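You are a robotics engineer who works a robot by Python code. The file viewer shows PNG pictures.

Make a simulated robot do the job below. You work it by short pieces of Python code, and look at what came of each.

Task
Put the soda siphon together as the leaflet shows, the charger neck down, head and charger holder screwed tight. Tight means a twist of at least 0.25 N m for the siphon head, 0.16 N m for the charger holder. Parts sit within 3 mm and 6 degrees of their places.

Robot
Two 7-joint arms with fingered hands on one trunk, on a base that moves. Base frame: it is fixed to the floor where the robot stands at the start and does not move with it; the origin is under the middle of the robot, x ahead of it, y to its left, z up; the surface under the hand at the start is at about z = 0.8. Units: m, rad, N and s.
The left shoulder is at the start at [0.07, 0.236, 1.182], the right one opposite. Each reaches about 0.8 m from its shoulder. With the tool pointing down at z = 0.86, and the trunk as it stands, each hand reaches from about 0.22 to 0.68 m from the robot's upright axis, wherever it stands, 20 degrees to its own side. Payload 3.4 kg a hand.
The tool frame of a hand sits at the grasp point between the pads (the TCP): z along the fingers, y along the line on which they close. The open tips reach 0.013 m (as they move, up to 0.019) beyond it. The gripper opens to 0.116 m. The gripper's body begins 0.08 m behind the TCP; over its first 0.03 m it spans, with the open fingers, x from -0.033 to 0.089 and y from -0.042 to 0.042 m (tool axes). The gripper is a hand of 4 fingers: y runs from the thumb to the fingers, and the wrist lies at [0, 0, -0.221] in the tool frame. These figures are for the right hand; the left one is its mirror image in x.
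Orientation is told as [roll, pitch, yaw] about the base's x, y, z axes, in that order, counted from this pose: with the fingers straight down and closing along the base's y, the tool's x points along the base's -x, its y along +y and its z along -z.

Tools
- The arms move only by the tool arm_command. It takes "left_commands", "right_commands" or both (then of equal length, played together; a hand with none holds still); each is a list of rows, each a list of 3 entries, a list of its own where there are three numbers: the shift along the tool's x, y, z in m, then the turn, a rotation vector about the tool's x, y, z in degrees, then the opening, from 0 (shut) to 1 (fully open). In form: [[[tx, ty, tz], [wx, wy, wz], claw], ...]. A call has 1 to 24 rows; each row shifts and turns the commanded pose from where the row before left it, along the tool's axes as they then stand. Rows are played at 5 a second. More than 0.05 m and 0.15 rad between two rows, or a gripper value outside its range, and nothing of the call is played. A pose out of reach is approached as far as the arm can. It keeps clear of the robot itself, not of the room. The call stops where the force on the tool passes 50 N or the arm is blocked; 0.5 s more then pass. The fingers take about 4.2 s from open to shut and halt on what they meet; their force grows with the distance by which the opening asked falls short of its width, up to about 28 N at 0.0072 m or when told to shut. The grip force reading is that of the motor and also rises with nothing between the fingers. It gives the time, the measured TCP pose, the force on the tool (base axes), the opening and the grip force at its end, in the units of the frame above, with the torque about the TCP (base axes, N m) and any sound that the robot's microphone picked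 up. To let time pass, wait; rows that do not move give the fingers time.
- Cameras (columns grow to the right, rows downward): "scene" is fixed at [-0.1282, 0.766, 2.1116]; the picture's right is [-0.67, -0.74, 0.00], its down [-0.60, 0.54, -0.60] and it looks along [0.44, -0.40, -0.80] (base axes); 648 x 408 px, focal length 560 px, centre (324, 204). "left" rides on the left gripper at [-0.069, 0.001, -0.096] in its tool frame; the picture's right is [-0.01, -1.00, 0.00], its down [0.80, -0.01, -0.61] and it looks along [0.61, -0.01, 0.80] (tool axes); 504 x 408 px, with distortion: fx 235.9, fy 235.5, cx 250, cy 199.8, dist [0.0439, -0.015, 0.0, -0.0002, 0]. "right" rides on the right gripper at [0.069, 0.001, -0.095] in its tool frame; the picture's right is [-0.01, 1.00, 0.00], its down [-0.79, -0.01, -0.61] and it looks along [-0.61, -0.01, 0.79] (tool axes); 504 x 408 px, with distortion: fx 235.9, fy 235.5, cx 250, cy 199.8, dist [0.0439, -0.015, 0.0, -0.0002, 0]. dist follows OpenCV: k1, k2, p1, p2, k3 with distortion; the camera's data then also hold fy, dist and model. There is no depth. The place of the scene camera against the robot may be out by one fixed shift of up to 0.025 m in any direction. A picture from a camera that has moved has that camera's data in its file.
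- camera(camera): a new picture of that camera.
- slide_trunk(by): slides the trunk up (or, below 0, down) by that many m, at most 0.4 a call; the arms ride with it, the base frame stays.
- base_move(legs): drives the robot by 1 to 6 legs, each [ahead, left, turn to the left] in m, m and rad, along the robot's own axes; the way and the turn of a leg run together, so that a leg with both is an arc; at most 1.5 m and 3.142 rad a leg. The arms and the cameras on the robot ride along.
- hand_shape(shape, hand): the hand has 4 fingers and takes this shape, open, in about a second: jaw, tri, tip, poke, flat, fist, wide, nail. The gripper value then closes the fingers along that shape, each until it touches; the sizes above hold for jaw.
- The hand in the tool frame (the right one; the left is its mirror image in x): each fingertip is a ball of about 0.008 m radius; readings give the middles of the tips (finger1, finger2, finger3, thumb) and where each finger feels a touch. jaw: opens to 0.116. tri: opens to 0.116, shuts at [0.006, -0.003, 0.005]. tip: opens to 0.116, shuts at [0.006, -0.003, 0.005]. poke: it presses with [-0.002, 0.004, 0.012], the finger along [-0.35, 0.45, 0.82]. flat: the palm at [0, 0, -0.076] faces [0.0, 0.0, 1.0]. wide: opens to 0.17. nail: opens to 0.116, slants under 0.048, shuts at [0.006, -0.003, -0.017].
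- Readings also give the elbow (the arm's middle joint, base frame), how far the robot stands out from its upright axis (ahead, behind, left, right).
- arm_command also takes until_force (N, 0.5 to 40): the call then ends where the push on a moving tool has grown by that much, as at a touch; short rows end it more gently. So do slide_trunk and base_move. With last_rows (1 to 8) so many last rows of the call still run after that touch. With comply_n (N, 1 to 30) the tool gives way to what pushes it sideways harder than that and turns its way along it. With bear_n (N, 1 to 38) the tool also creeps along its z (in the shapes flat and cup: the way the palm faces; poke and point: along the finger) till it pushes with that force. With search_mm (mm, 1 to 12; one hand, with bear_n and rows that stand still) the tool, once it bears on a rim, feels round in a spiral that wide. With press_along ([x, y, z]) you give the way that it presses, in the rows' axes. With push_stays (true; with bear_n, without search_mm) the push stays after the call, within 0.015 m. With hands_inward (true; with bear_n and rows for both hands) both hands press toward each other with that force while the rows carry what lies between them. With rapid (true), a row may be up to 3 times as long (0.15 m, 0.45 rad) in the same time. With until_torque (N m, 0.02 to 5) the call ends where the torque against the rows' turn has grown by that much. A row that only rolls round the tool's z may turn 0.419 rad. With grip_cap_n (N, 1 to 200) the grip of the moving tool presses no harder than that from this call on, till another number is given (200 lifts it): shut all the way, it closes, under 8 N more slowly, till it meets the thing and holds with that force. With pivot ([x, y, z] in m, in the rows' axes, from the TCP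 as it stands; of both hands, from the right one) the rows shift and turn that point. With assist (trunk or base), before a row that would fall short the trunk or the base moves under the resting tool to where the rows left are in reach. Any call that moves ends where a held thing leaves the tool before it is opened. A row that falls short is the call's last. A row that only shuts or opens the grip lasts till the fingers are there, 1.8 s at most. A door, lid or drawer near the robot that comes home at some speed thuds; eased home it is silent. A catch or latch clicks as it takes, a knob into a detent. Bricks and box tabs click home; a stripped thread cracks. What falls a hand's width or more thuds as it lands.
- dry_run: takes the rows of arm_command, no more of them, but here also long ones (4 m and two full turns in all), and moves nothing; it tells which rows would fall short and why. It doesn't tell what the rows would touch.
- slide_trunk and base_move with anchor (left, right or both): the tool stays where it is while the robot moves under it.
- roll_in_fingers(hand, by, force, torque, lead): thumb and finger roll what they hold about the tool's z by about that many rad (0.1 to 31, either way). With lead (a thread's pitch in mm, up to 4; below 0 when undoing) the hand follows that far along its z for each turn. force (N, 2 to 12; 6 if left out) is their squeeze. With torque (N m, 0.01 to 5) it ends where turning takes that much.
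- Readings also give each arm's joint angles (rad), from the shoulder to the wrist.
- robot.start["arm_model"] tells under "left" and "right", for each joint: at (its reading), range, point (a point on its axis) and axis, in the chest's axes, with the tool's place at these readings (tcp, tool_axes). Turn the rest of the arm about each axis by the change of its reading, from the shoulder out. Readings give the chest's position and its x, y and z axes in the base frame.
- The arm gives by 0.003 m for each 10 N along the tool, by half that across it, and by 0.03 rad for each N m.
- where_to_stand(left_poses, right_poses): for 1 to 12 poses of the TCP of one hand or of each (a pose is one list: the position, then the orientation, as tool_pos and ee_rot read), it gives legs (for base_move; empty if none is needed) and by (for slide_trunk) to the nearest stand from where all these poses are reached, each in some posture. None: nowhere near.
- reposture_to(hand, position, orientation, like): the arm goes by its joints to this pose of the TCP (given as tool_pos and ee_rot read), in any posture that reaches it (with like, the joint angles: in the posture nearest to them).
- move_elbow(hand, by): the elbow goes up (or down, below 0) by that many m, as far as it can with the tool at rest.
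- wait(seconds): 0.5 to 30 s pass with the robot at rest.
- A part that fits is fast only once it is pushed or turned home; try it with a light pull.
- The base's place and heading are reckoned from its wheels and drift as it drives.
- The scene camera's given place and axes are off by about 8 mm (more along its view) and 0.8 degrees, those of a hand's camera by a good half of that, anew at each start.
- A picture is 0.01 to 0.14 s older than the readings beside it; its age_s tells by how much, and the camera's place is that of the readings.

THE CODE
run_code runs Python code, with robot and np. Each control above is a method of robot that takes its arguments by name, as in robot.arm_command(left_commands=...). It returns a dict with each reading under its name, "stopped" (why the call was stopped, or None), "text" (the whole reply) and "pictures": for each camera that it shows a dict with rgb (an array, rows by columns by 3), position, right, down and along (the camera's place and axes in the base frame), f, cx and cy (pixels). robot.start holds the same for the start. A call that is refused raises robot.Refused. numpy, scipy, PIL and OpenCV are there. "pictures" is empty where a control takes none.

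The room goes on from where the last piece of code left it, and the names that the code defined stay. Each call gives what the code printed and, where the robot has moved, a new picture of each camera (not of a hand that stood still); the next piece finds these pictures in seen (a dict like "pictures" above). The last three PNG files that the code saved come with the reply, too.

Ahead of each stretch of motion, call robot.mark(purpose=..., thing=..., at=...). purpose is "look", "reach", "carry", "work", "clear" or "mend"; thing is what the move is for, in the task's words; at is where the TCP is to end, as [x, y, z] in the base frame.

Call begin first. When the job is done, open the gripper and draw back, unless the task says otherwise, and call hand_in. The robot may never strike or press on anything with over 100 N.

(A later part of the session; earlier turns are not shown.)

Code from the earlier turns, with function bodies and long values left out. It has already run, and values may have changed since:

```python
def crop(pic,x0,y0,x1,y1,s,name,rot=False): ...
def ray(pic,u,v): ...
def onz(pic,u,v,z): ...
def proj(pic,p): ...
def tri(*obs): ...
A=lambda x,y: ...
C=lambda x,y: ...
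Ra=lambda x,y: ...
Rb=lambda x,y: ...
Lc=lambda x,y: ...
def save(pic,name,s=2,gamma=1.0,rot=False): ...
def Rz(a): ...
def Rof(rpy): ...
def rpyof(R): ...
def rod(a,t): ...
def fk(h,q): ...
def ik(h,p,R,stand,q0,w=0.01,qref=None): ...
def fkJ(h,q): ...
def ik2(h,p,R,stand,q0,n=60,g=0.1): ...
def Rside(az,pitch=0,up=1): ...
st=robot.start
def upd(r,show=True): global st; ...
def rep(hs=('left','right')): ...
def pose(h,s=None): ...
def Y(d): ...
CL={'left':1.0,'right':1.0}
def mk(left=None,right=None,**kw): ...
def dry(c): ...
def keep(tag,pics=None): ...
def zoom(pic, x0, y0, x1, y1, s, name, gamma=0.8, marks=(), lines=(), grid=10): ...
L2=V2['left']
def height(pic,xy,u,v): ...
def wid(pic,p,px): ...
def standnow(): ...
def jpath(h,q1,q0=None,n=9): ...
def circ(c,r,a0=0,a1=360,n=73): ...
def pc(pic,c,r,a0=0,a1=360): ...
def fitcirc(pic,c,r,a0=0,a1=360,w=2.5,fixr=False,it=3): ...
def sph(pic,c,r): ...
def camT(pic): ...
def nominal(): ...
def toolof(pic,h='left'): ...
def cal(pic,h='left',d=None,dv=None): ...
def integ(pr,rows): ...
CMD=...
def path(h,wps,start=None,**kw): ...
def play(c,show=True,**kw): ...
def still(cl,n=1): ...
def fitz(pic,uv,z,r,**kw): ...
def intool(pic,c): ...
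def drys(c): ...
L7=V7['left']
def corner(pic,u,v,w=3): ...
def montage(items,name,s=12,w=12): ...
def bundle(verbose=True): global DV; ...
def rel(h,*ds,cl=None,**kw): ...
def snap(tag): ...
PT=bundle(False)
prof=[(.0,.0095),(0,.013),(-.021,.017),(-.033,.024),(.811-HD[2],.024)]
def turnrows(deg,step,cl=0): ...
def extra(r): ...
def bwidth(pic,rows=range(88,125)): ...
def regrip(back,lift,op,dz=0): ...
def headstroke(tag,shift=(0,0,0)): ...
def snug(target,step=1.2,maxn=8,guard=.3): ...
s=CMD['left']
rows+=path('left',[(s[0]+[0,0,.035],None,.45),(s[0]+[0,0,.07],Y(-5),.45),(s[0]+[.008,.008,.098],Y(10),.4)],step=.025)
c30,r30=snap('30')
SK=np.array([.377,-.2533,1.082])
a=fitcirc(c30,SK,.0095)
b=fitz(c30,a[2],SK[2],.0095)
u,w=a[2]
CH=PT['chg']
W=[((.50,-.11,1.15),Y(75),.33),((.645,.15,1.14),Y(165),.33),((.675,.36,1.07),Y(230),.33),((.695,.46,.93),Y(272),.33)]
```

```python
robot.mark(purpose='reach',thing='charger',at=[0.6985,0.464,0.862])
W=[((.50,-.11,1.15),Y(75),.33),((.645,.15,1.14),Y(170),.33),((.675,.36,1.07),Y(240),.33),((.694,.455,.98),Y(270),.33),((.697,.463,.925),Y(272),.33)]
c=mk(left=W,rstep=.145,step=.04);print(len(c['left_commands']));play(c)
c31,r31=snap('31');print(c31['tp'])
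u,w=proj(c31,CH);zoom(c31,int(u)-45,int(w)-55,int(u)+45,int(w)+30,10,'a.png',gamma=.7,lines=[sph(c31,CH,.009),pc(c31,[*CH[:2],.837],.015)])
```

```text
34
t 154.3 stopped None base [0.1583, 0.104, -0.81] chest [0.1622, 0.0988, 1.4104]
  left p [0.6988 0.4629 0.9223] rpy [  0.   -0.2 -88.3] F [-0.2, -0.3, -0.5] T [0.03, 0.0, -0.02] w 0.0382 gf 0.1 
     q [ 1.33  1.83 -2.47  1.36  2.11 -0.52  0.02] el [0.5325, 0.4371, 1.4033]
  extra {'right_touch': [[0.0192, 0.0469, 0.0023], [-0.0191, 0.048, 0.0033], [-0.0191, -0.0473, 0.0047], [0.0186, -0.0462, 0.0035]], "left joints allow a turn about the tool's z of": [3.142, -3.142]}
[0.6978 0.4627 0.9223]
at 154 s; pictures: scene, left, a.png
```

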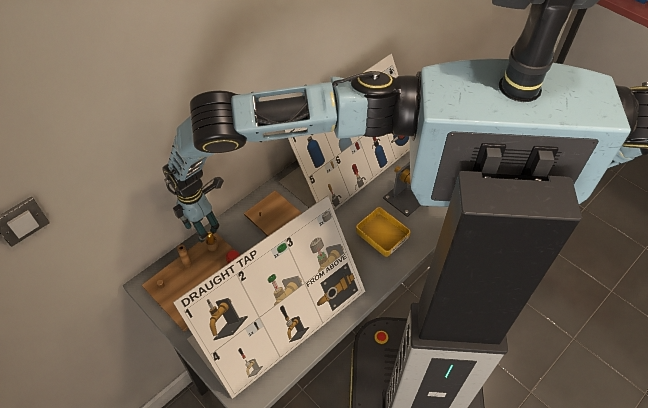

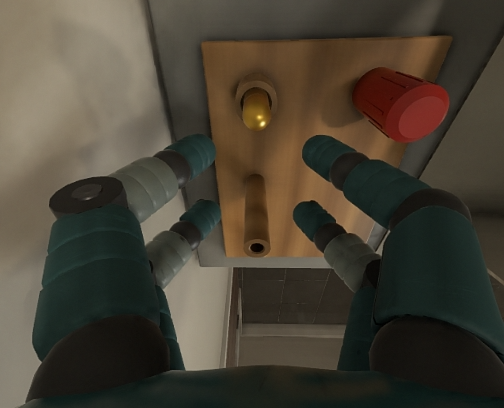

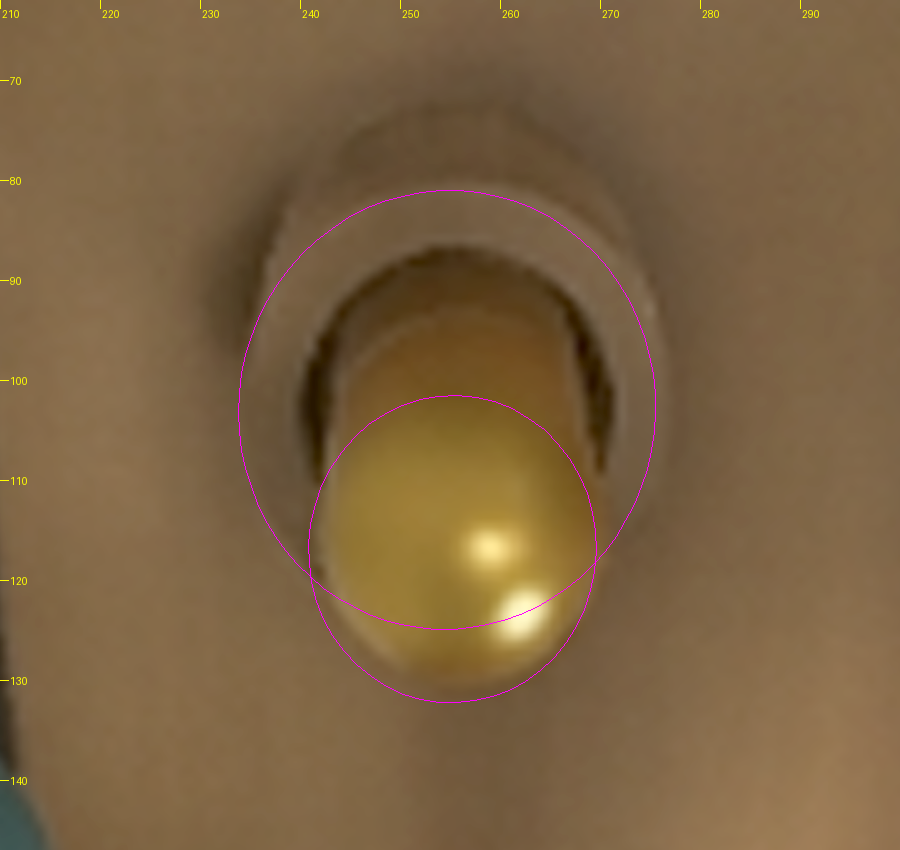

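```python
ch=onz(c31,256.1,116,CH[2]);tgt=np.array([*ch[:2],.857])-c31['tR']@np.array([-.019,0,.0045]);d=tgt-c31['tp'];print(ch,tgt,d)
r=play(rel('left',d*[1,1,.5],d,cl=.27,step=.014))
c32,r32=snap('32');print(c32['tp'],st['left_fingertips'])
tips=[c32['tp']+c32['tR']@np.array(t) for t in st['left_fingertips']]
g=c32['tp']+c32['tR']@np.array([-.019,0,.0045]);g[2]=CH[2]
zoom(c32,190,85,330,200,8,'a.png',gamma=.7,lines=[sph(c32,g,.009),pc(c32,[*g[:2],.837],.015)]+[sph(c32,t,.008) for t in tips])
```

```text
[0.6987 0.4445 0.8655] [0.6981 0.4635 0.8614] [ 0.0003  0.0009 -0.0609]
t 157.5 stopped None base [0.1583, 0.104, -0.81] chest [0.1625, 0.0988, 1.4101]
  left p [0.6983 0.463  0.8624] rpy [  0.   -0.3 -88.3] F [-0.1, -0.2, 0.8] T [0.02, 0.03, -0.02] w 0.0321 gf 0.0 
     q [ 0.03  1.48 -1.48  1.11  2.82 -0.39 -0.44] el [0.5779, 0.3945, 1.3593]
  extra {'right_touch': [[0.0187, 0.0471, 0.0023], [-0.0189, 0.0473, 0.0028], [-0.0193, -0.0473, 0.0053], [0.019, -0.0456, 0.0051]], "left joints allow a turn about the tool's z of": [2.618, -3.316]}
[0.6979 0.4638 0.863 ] [[-0.0186, 0.0227, 0.0041], [0.0192, 0.022, 0.0041], [0.0188, -0.023, 0.0048], [-0.0195, -0.0234, 0.0048]]
at 158 s; pictures: scene, left, a.png
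```

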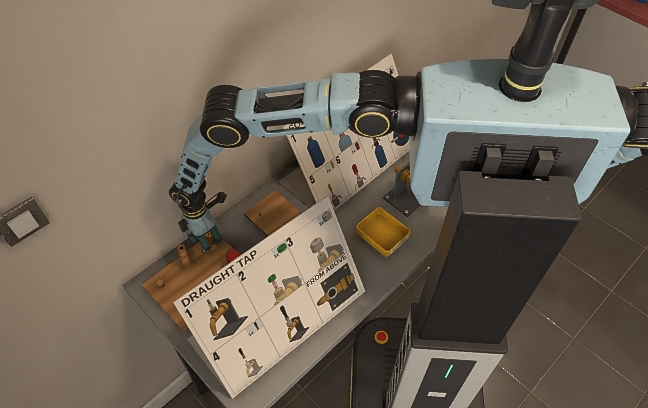

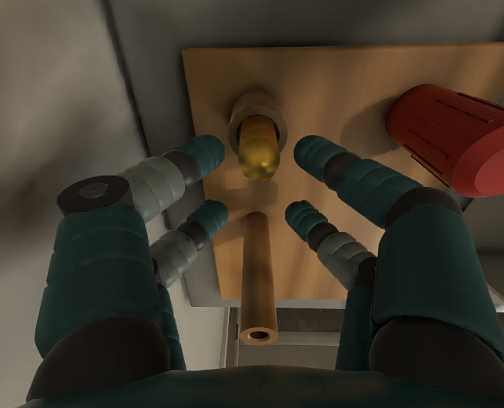

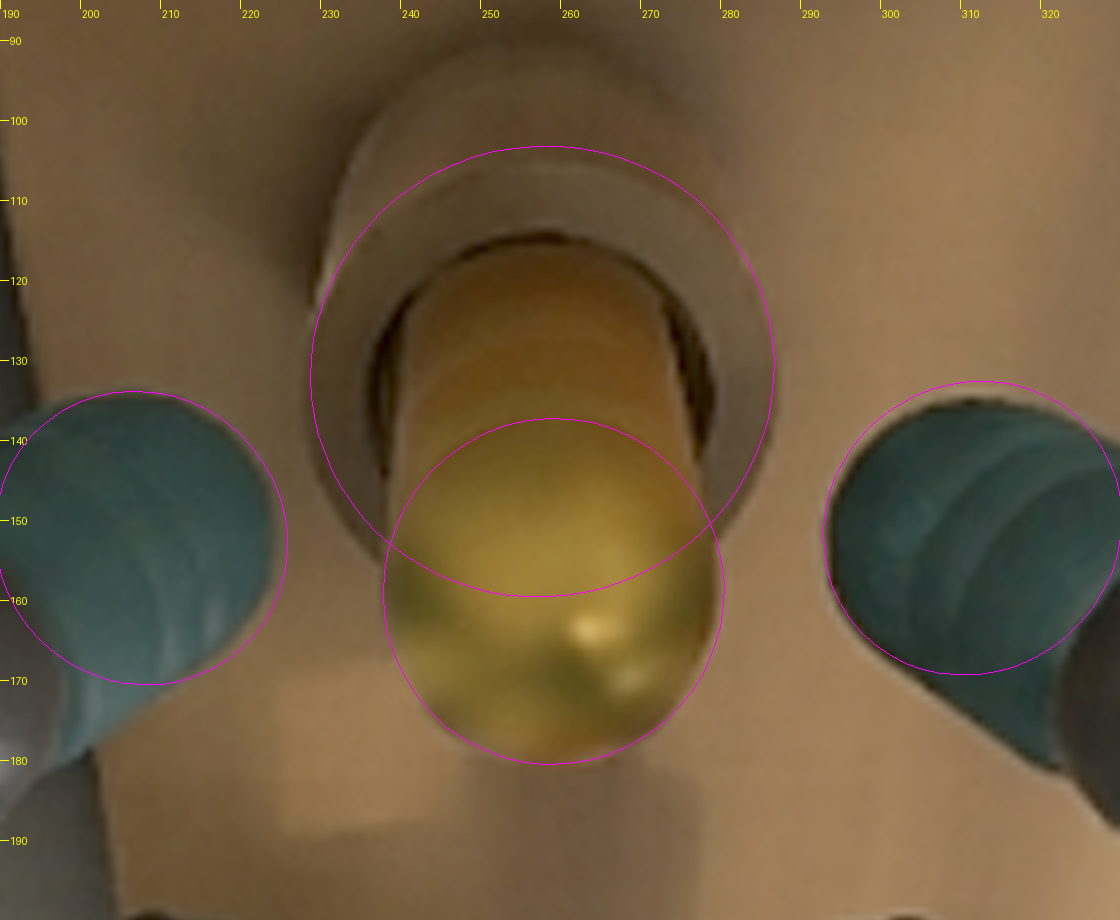

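```python
r=play({'left_commands':[[[0,0,.003],[0,0,0],.23]]+still(.08,2)},grip_cap_n=7);print(st['left_fingertips'])
c33,r33=snap('33')
g=c33['tp']+c33['tR']@np.array([-.019,0,.0045]);g[2]=CH[2]
zoom(c33,190,85,330,200,8,'a.png',gamma=.7,lines=[sph(c33,g,.009)])
p0=CMD['left'][0]
WC=[(p0+[0,0,.05],Y(-88)),((.688,.43,1.0),Y(-88)),((.675,.33,1.09),Y(-92)),((.645,.15,1.16),Y(-105)),((.55,-.07,1.18),Y(-130)),((.40,-.23,1.17),Y(-150))]
print(drys(mk(left=WC,n=24)))
```

```text
t 159.5 stopped None base [0.1583, 0.104, -0.81] chest [0.1625, 0.0988, 1.4101]
  left p [0.699  0.4626 0.8605] rpy [  0.   -0.3 -88.3] F [0.3, -0.6, -0.9] T [-0.01, -0.02, 0.02] w 0.0131 gf 6.6 
     q [ 0.03  1.46 -1.48  1.1   2.82 -0.39 -0.44] el [0.5754, 0.3945, 1.3526]
  extra {'left_mean force': [-0.18, -0.08, -0.02], 'left_touch': [[-0.019, 0.0086, 0.0046], None, None, [-0.019, -0.0093, 0.0044]], 'right_mean force': [-1.17, -0.16, -0.13], 'right_touch': [[0.0179, 0.0463, 0.0021], [-0.0189, 0.047, 0.0025], [-0.0191, -0.0463, 0.0051], [0.0183, -0.0462, 0.0037]], "left joints allow a turn about the tool's z of": [2.618, -3.316]}
[[-0.0197, 0.0148, 0.0055], [0.0195, 0.0066, 0.002], [0.0188, -0.0061, 0.0023], [-0.0191, -0.0147, 0.0035]]
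['every row is in reach']
at 160 s; pictures: scene, left, a.png
```

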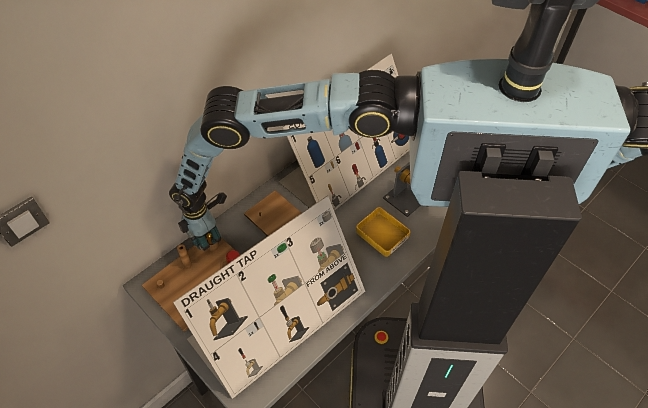

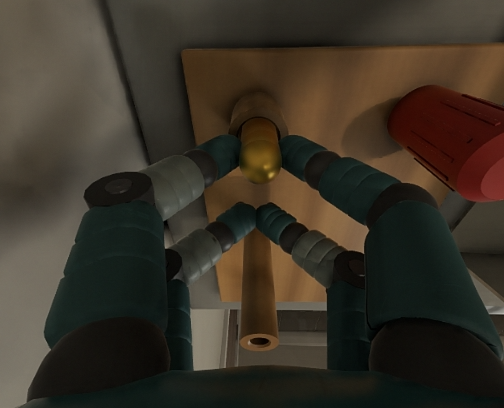

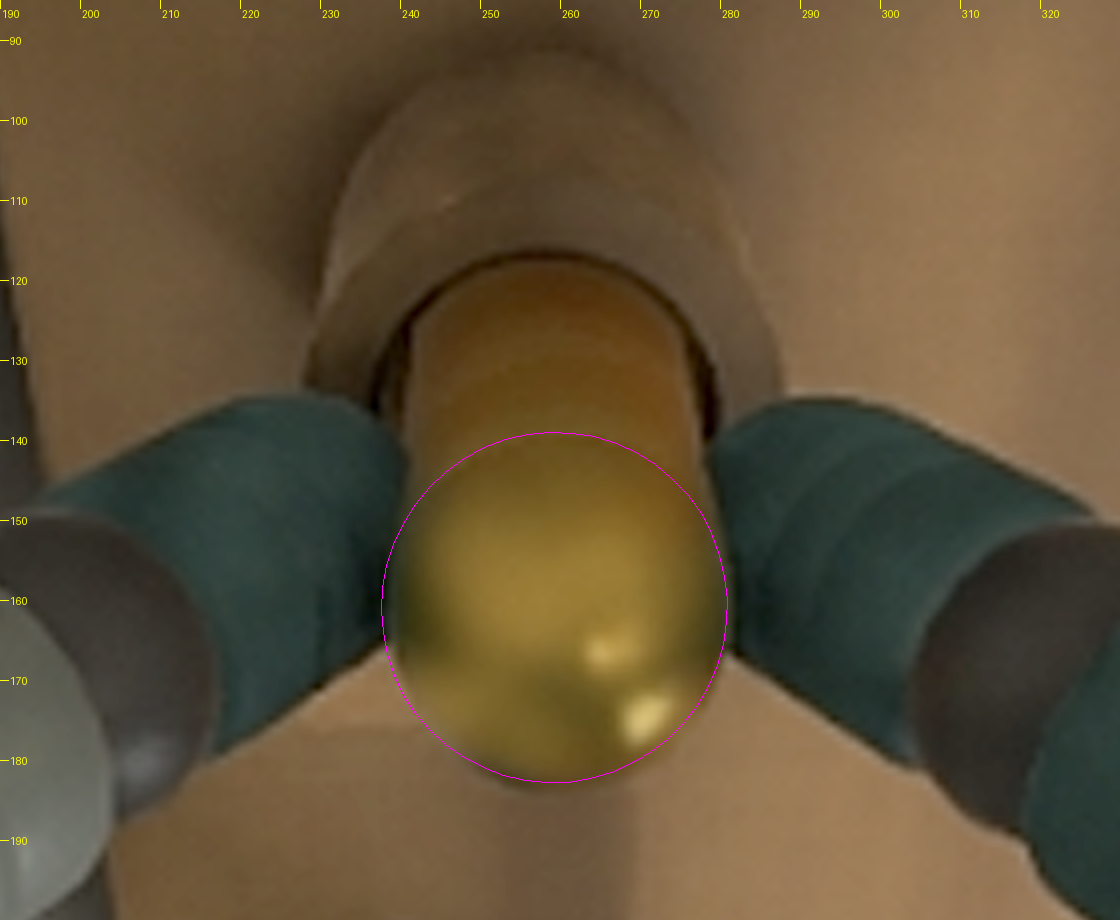

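```python
SK=np.array([.3767,-.2527,1.082]);tg=SK-Y(-150)@np.array([-.019,0,0])
robot.mark(purpose='carry',thing='charger',at=[float(tg[0]),float(tg[1]),1.11])
WC=[(p0+[0,0,.05],Y(-88)),((.688,.43,1.0),Y(-88)),((.675,.33,1.09),Y(-92)),((.645,.15,1.16),Y(-105)),((.55,-.07,1.185),Y(-130)),((.41,-.225,1.175),Y(-149)),((tg[0],tg[1],1.15),Y(-150))]
rows=mk(left=WC,step=.038)['left_commands'];print(len(rows))
r=play({'left_commands':rows[:8]})
c34,r34=snap('34');S34=robot.camera(camera='scene')['pictures']['scene']
g=c34['tp']+c34['tR']@np.array([-.019,0,.02]);u,w=proj(S34,g);zoom(S34,int(u)-35,int(w)-35,int(u)+35,int(w)+35,10,'c.png')
t=r.get('left_touch')
if not r['stopped'] and t and t[0] and t[3]:
    r=play({'left_commands':rows[8:]})
    c35,r35=snap('35');print(c35['tp'])
    g=c35['tp']+c35['tR']@np.array([-.019,0,-.0045])
    zoom(c35,200,70,320,200,8,'a.png',gamma=.7,lines=[sph(c35,g,.009),pc(c35,SK,.013),pc(c35,SK,.01),pc(c35,g-[0,0,.038],.009)])
```

```text
27
t 161.8 stopped None base [0.1583, 0.104, -0.81] chest [0.1624, 0.0985, 1.4103]
  left p [0.6747 0.3336 1.087 ] rpy [ -0.1  -0.1 -92. ] F [-0.7, 0.5, 0.4] T [0.01, 0.01, 0.0] w 0.013 gf 7.2 
     q [-0.01  2.35 -1.18  2.12  2.35 -0.37  0.24] el [0.5415, 0.3484, 1.5815]
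  extra {'left_touch': [[-0.019, 0.0092, 0.0049], None, None, [-0.0193, -0.009, 0.0037]], 'right_touch': [[0.0183, 0.0468, 0.0021], [-0.0186, 0.0464, 0.0031], [-0.0191, -0.0469, 0.0045], [0.0183, -0.0462, 0.004]], "left joints allow a turn about the tool's z of": [3.491, -3.142]}
t 168.5 stopped None base [0.1583, 0.104, -0.81] chest [0.1628, 0.0968, 1.4113]
  left p [ 0.3935 -0.2438  1.1522] rpy [   0.2   -0.1 -149.8] F [0.1, 0.2, 0.1] T [-0.02, -0.01, 0.03] w 0.0125 gf 7.6 
     q [ 1.44  0.09 -1.55  1.55  1.44 -1.58  1.22] el [0.5651, 0.0126, 1.3774]
  extra {'left_touch': [[-0.0189, 0.0077, 0.0054], None, None, [-0.0192, -0.0099, 0.0053]], 'right_touch': [[0.0195, 0.0472, 0.0022], [-0.0186, 0.0458, 0.0038], [-0.0188, -0.047, 0.0049], [0.0182, -0.0464, 0.0046]], "left joints allow a turn about the tool's z of": [4.189, -1.745]}
[ 0.3942 -0.2435  1.1536]
at 168 s; pictures: scene, left, c.png, a.png
```

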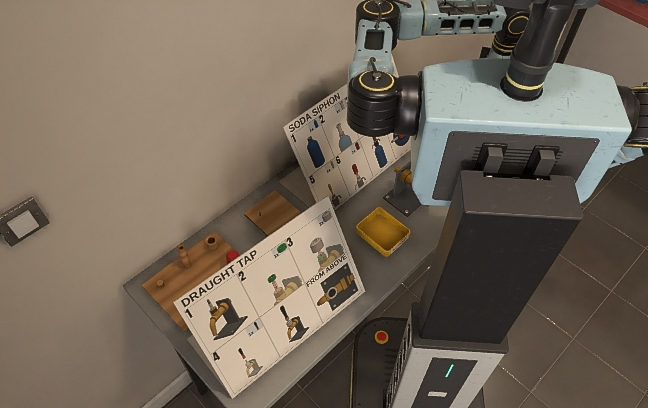

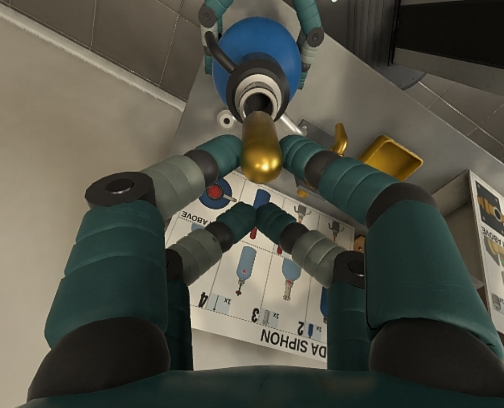

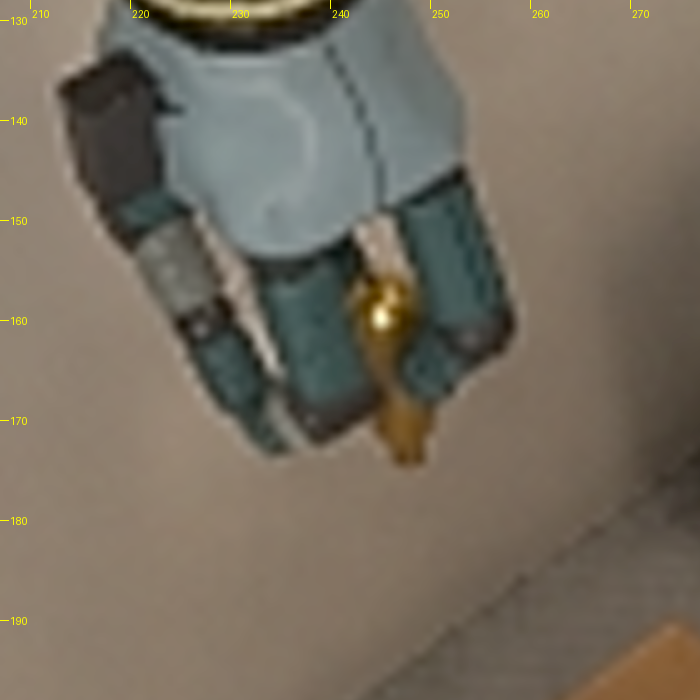

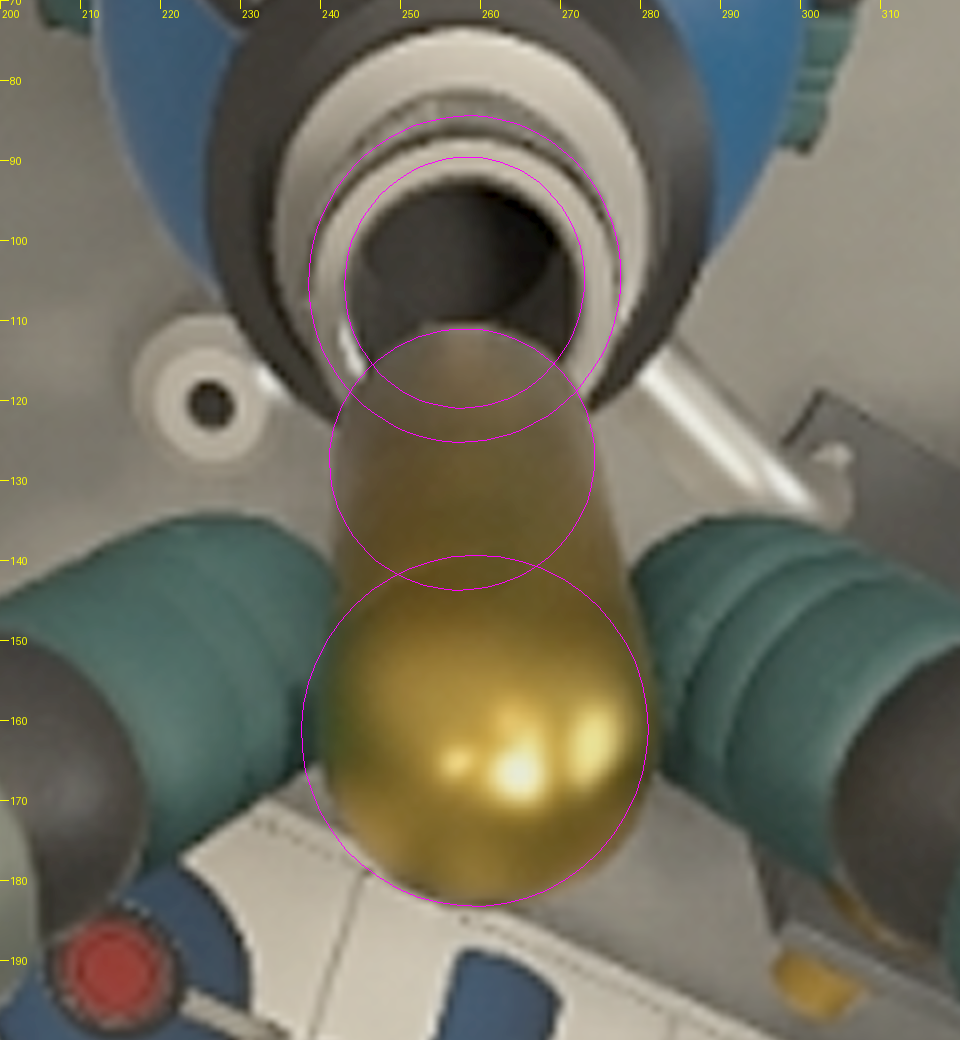

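```python
a=fitcirc(c35,SK+[.001,.001,0],.0098,110,310);b=fitcirc(c35,a[0],.0128,110,310,w=1.5);print(a,b)
print(tri((c35,*a[2]),(c30,265.9,159.35)))
print('socket in tool',intool(c35,a[0]),intool(c35,b[0]))
gb=c35['tp']+c35['tR']@np.array([-.019,-.0003,.04]);print(a[0]-gb)
g=c34['tp']+c34['tR']@np.array([-.019,0,-.0045]);u,w=proj(r34,g);print(u,w)
zoom(r34,int(u)-25,int(w)-35,int(u)+25,int(w)+15,14,'c.png',lines=[[proj(r34,g),proj(r34,g-[0,0,.056])]])
```

```text
(array([ 0.378 , -0.2521,  1.082 ]), np.float64(0.010101561402883033), array([257.7518, 108.1895]), np.float64(7.631215349484383e-05)) (array([ 0.3781, -0.2519,  1.082 ]), np.float64(0.012856580475742523), array([257.9877, 108.4557]), np.float64(8.664367422018572e-05))
(array([ 0.3775, -0.2521,  1.0836]), [0.0003, 0.0003])
socket in tool [-0.0184 -0.001   0.0716] [-0.0182 -0.0012  0.0716]
[ 0.0003  0.0008 -0.0316]
398.8842866463524 190.9398096895012
at 168 s; pictures: c.png
```

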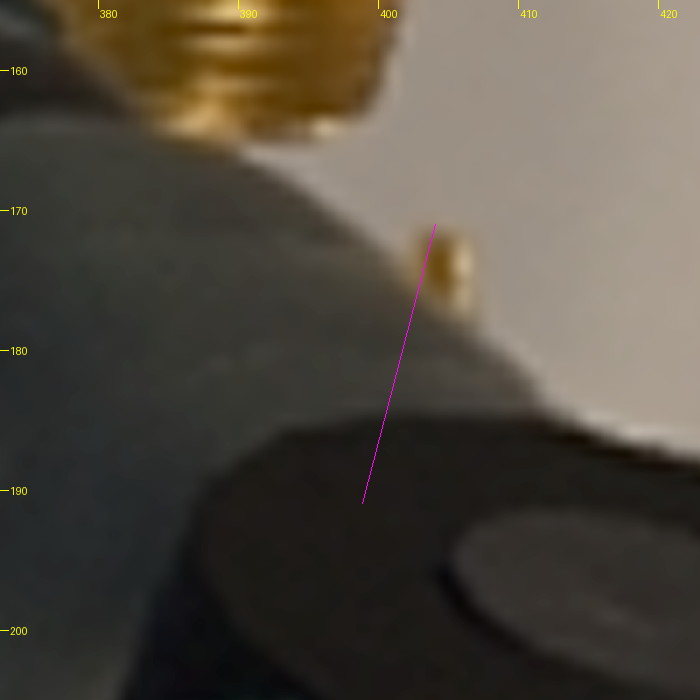

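```python
r=play(rel('left',(0,.0005,-.008),(0,.0005,-.055),step=.0033),until_force=2.5)
c36,r36=snap('36');print(c36['tp'])
g=c36['tp']+c36['tR']@np.array([-.019,0,-.0045])
zoom(c36,200,70,320,200,8,'a.png',gamma=.7,lines=[sph(c36,g,.009),pc(c36,[*g[:2],1.0825],.013)])
```

```text
resync left [0.0015 0.0007 0.0108] stopped in row 17 (left hand): the force on the tool changed by as much as was asked; the commanded pose now lies on the row's line, as far along as the tool got
t 172.4 stopped stopped in row 17 (left hand): the force on the tool changed by as much as was asked; the commanded pose now lies on the row's line, as far along as the tool got base [0.1583, 0.104, -0.81] chest [0.1625, 0.0967, 1.4113]
  left p [ 0.3947 -0.242   1.1058] rpy [   0.1    0.  -150.2] F [0.2, -1.0, 0.8] T [-0.01, 0.05, 0.02] w 0.0125 gf 6.7 
     q [ 1.37  0.09 -1.61  1.52  1.36 -1.5   1.2 ] el [0.5641, 0.0147, 1.3558]
  extra {'left_touch': [[-0.019, 0.0082, 0.0043], None, None, [-0.0195, -0.0104, 0.0041]], 'right_touch': [[0.0188, 0.0471, 0.0024], [-0.0183, 0.0463, 0.0028], [-0.0188, -0.047, 0.0055], [0.0183, -0.0467, 0.0035]], "left joints allow a turn about the tool's z of": [4.189, -2.094], 'stopped in row 17 (left hand)': "the force on the tool changed by as much as was asked; the commanded pose now lies on the row's line, as far along as the tool got"}
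[ 0.3936 -0.2428  1.1055]
at 172 s; pictures: scene, left, a.png
```

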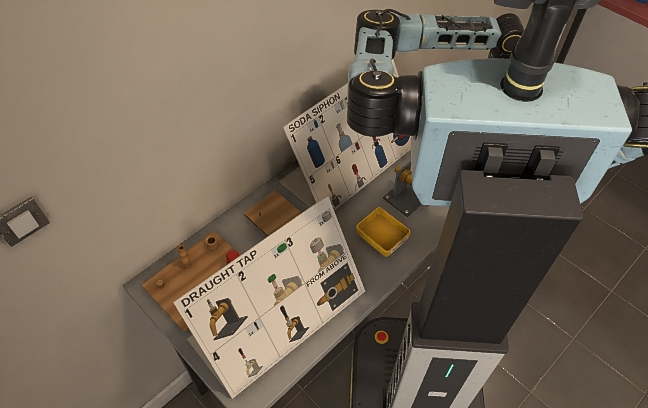

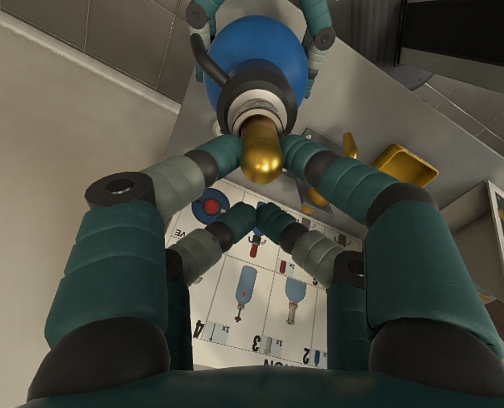

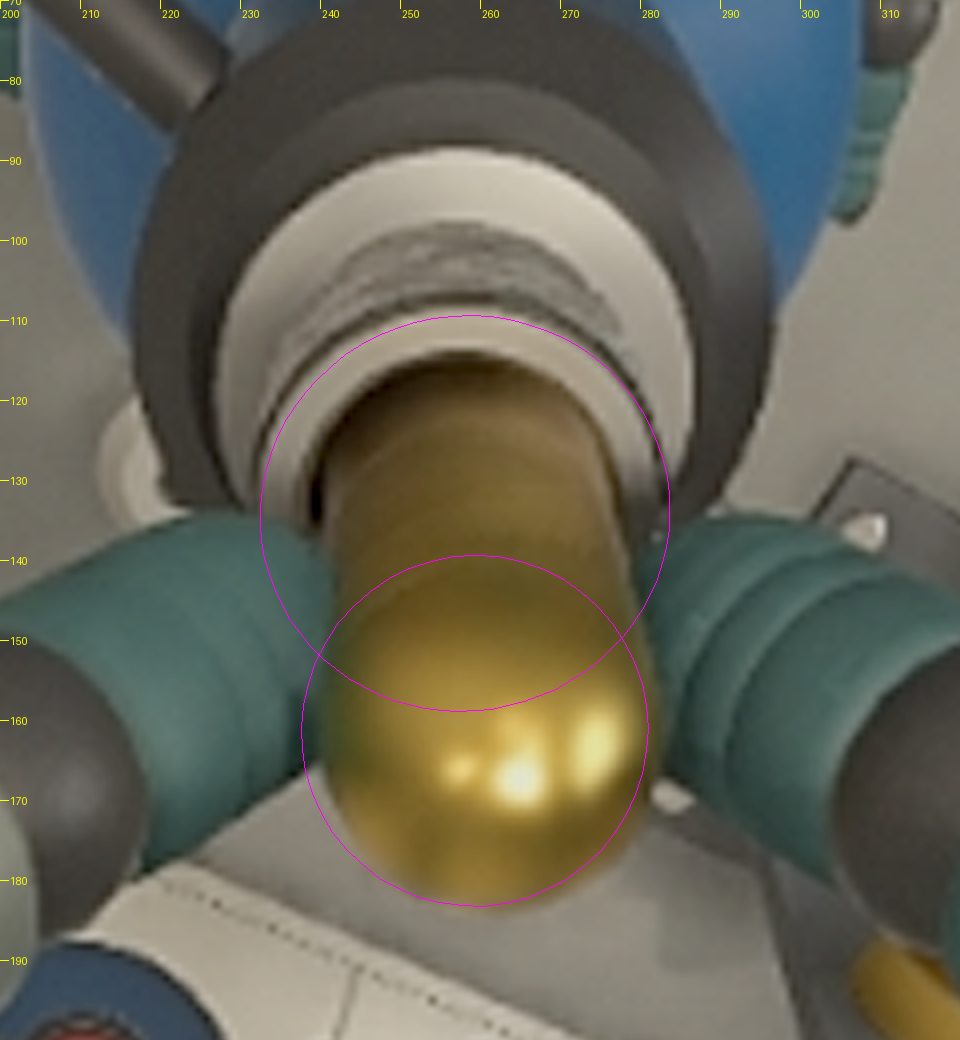

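```python
robot.mark(purpose='clear',thing='charger',at=[0.40,-0.235,1.165])
rows=still(.3,1);CL['left']=.33;s=CMD['left']
rows+=path('left',[(s[0]+[0,0,.035],None,.38),(s[0]+[.004,.006,.062],None,.42)],step=.022)
r=play({'left_commands':rows})
c37,r37=snap('37');print(c37['tp'])
b=fitcirc(c37,[.3773,-.2523,1.0825],.0128,110,310,w=2);print(b)
zoom(c37,200,60,310,160,9,'a.png',gamma=.7,lines=[sph(c37,np.array([*b[0][:2],1.110]),.009),pc(c37,b[0],b[1])])
RD=tri((cal(L2),263.6,123.5),(c31,421,117),(cal(L7),360,12))[0];print(RD)
zoom(c31,340,55,460,155,9,'b.png',gamma=.7,lines=[pc(c31,RD,.0128),pc(c31,RD-[0,0,.008],.0172),pc(c31,[*RD[:2],.811],.0172)])
```

```text
t 174.7 stopped None base [0.1583, 0.104, -0.81] chest [0.1627, 0.097, 1.4113]
  left p [ 0.3987 -0.2359  1.1677] rpy [   0.2    0.  -150.2] F [-0.5, 0.5, 0.0] T [-0.02, 0.04, 0.0] w 0.0479 gf 0.1 
     q [ 1.45  0.12 -1.51  1.6   1.44 -1.62  1.22] el [0.5701, 0.0166, 1.3794]
  extra {'right_touch': [[0.0182, 0.0468, 0.002], [-0.0193, 0.046, 0.0027], [-0.0189, -0.0474, 0.0054], [0.0193, -0.0462, 0.0041]], "left joints allow a turn about the tool's z of": [4.189, -1.745]}
[ 0.3964 -0.2351  1.1687]
(array([ 0.3771, -0.2525,  1.0825]), np.float64(0.011872653449939506), array([248.676 ,  91.4534]), np.float64(0.00026187389844716576))
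[0.605  0.4391 0.8771]
at 175 s; pictures: scene, left, a.png, b.png
```

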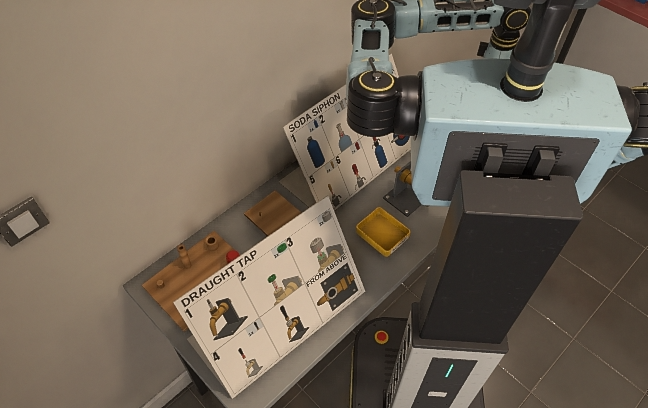

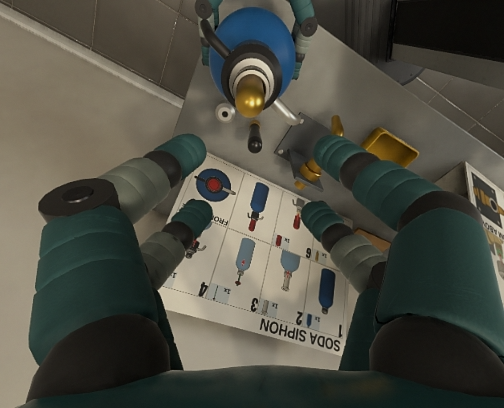

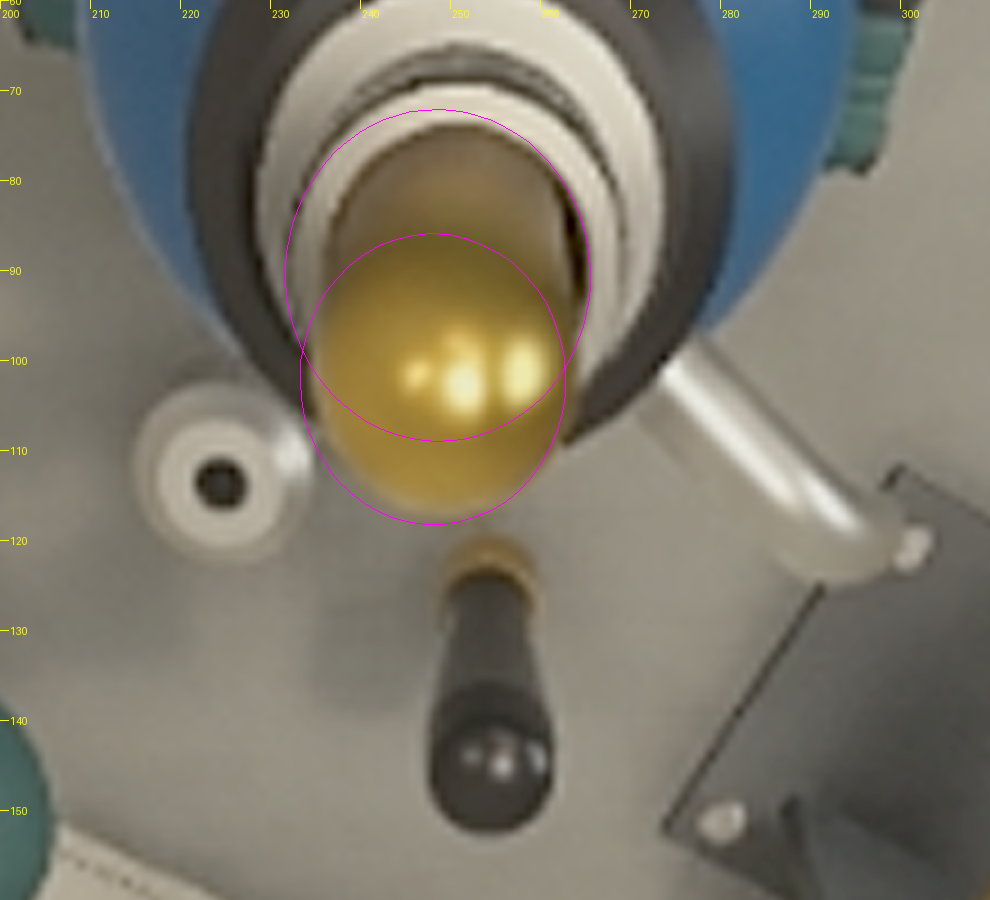

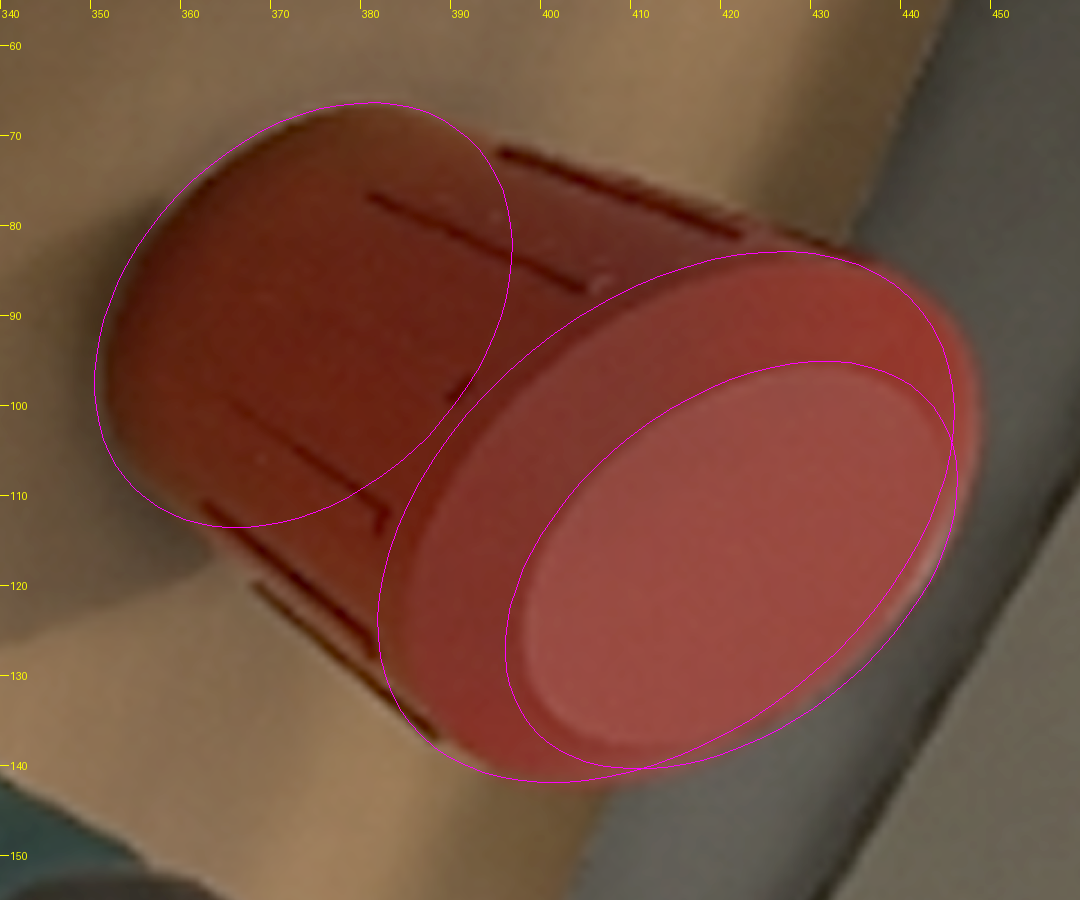

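```python
robot.mark(purpose='reach',thing='charger holder',at=[0.605,0.439,0.849])
W=[((.55,-.07,1.16),Y(-135),.4),((.65,.15,1.13),Y(-112),.4),((.64,.34,1.05),Y(-95),.4),((.607,.434,.955),Y(-88),.4)]
print(drys(mk(left=W+[((.605,.439,.849),Y(-88),.4)],n=24)))
c=mk(left=W,step=.042);d=drys(c);print(len(c['left_commands']),d)
if d==['every row is in reach']:
    play(c)
    c38,r38=snap('38');print(c38['tp']);a=fitcirc(c38,RD,.0125);print(a)
    u,w=proj(c38,RD);zoom(c38,int(u)-45,int(w)-55,int(u)+45,int(w)+35,9,'a.png',gamma=.7,lines=[pc(c38,a[0],a[1]),pc(c38,a[0]-[0,0,.0065],.0172),pc(c38,[*a[0][:2],.811],.0172)])
```

```text
['left hand would fall short: row 24 (row 24: joint 3 at its end (1 is at the shoulder); short by 0.02 m and 0.0 rad; another posture of the arm reaches the last pose; with assist the robot looks for a place from which the rows are in reach)']
21 ['every row is in reach']
t 180.1 stopped None base [0.1583, 0.104, -0.81] chest [0.1603, 0.1, 1.4083]
  left p [0.6053 0.4329 0.9543] rpy [  0.1  -0.2 -87.9] F [0.3, 0.4, -0.2] T [-0.01, -0.03, 0.0] w 0.0461 gf 0.1 
     q [ 1.31  2.23 -2.34  1.86  1.44 -0.59  0.47] el [0.4366, 0.4781, 1.4285]
  extra {'right_touch': [[0.0187, 0.0476, 0.0013], [-0.0194, 0.0469, 0.0037], [-0.019, -0.0464, 0.0049], [0.0194, -0.0452, 0.0043]], "left joints allow a turn about the tool's z of": [3.491, -2.618]}
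[0.6039 0.4348 0.9551]
(array([0.604 , 0.4406, 0.8771]), np.float64(0.011977999444950994), array([255.0428, 139.0848]), np.float64(8.145385833413336e-05))
at 180 s; pictures: scene, left, a.png
```

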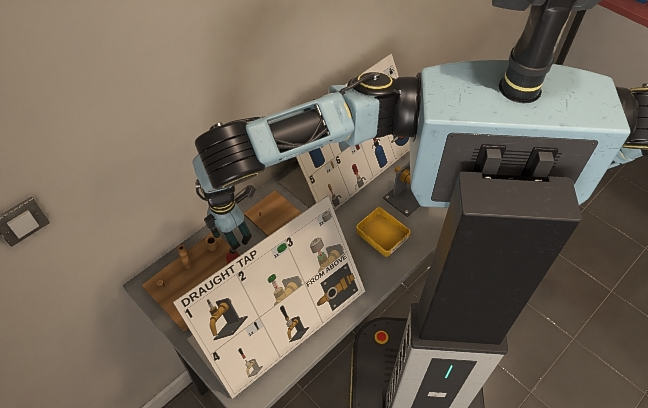

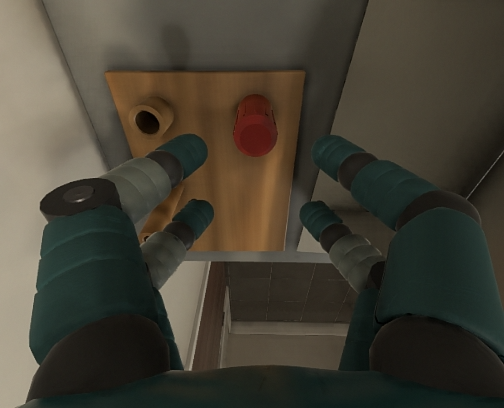

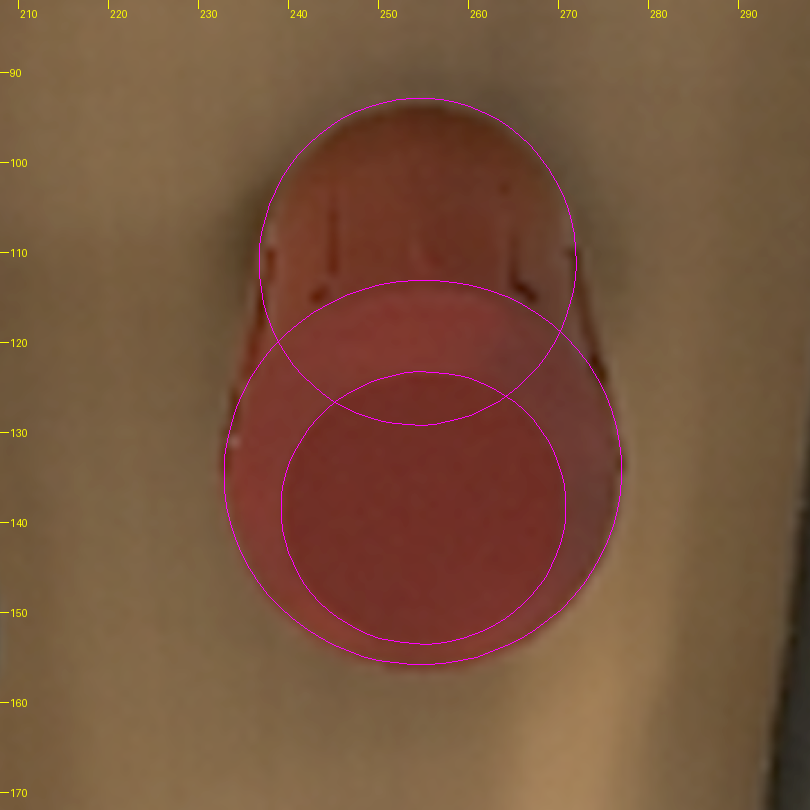

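```python
d0=np.array([.6043,.4403,.851])-c38['tp'];print(d0)
for stp in (.02,.012):
    c=rel('left',d0*[1,1,.5],d0,cl=.35,step=stp);d=drys(c);print(stp,d)
    if d==['every row is in reach']: break
if d==['every row is in reach']:
    play(c)
    c39,r39=snap('39');print(c39['tp']);a=fitcirc(c39,RD,.012,w=4);print(a,intool(c39,a[0]))
    zoom(c39,190,110,330,280,6,'a.png',gamma=.7,lines=[pc(c39,a[0],a[1]),pc(c39,a[0]-[0,0,.0065],.0172),pc(c39,[*a[0][:2],.811],.0172)])
```

```text
[ 0.0004  0.0055 -0.1041]
0.02 ['left hand would fall short: row 6 (row 6: joint 3 at its end (1 is at the shoulder); short by 0.014 m and 0.0 rad; another posture of the arm reaches the last pose; with assist the robot looks for a place from which the rows are in reach)']
0.012 ['left hand would fall short: row 8, 9 (row 8: joint 3 at its end (1 is at the shoulder); short by 0.006 m and 0.0 rad; another posture of the arm reaches the last pose; with assist the robot looks for a place from which the rows are in reach)']
at 180 s; pictures: scene
```

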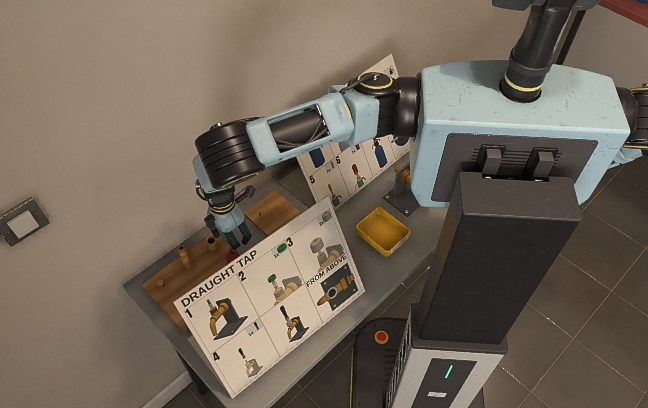

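```python
for q0 in ([.3,1.9,-1.6,1.6,1.6,-.3,0],[.7,2.0,-1.9,1.6,1.5,-.45,.2]):
    q1,e,el,m=ik2('left',(.6045,.44,.91),Y(-88),standnow(),q0,g=0.0);print(q1,e,el)
    jpath('left',q1,n=5)
    q=q1
    for z in np.linspace(.91,.85,5): q,e,el,m=ik2('left',(.6045,.44,z),Y(-88),standnow(),q,g=0.0)
    print('end',q,el)
```

```text
[ 0.5768  1.7913 -2.0663  1.6965  2.1501 -0.1111  0.1582] 2.8604516347913255e-16 [0.5527 0.4223 1.4314]
0.0 [0.602 0.434 0.954] [  0.  -0. -88.] wrist [0.6  0.43 1.18] elbow [0.44 0.48 1.43]
0.25 [0.61  0.439 0.955] [  0.  -1. -89.] wrist [0.61 0.44 1.18] elbow [0.47 0.47 1.45]
0.5 [0.616 0.439 0.948] [ -0.  -1. -90.] wrist [0.62 0.44 1.17] elbow [0.5  0.45 1.45]
0.75 [0.615 0.438 0.932] [ -0.  -1. -89.] wrist [0.61 0.44 1.15] elbow [0.53 0.44 1.45]
1.0 [0.604 0.44  0.91 ] [  0.   0. -88.] wrist [0.6  0.44 1.13] elbow [0.55 0.42 1.43]
end [ 1.0609  1.6868 -2.5656  1.5663  2.4212 -0.0859 -0.1005] [0.5568 0.4195 1.3962]
[ 0.848   1.8358 -2.2676  1.6965  1.8693 -0.1761  0.3709] 2.261327971667129e-16 [0.5374 0.4344 1.4288]
0.0 [0.602 0.434 0.954] [  0.  -0. -88.] wrist [0.6  0.43 1.18] elbow [0.44 0.48 1.43]
0.25 [0.606 0.437 0.948] [  0.  -0. -89.] wrist [0.61 0.44 1.17] elbow [0.46 0.47 1.44]
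0.5 [0.609 0.438 0.939] [ -0.  -0. -89.] wrist [0.61 0.44 1.16] elbow [0.49 0.46 1.44]
0.75 [0.609 0.439 0.926] [ -0.  -0. -88.] wrist [0.61 0.44 1.15] elbow [0.52 0.45 1.44]
1.0 [0.604 0.44  0.91 ] [ -0.   0. -88.] wrist [0.6  0.44 1.13] elbow [0.54 0.43 1.43]
end [ 1.0609  1.6868 -2.5656  1.5663  2.4212 -0.0859 -0.1005] [0.5568 0.4195 1.3962]
at 180 s; pictures: none, as the robot has not moved
```

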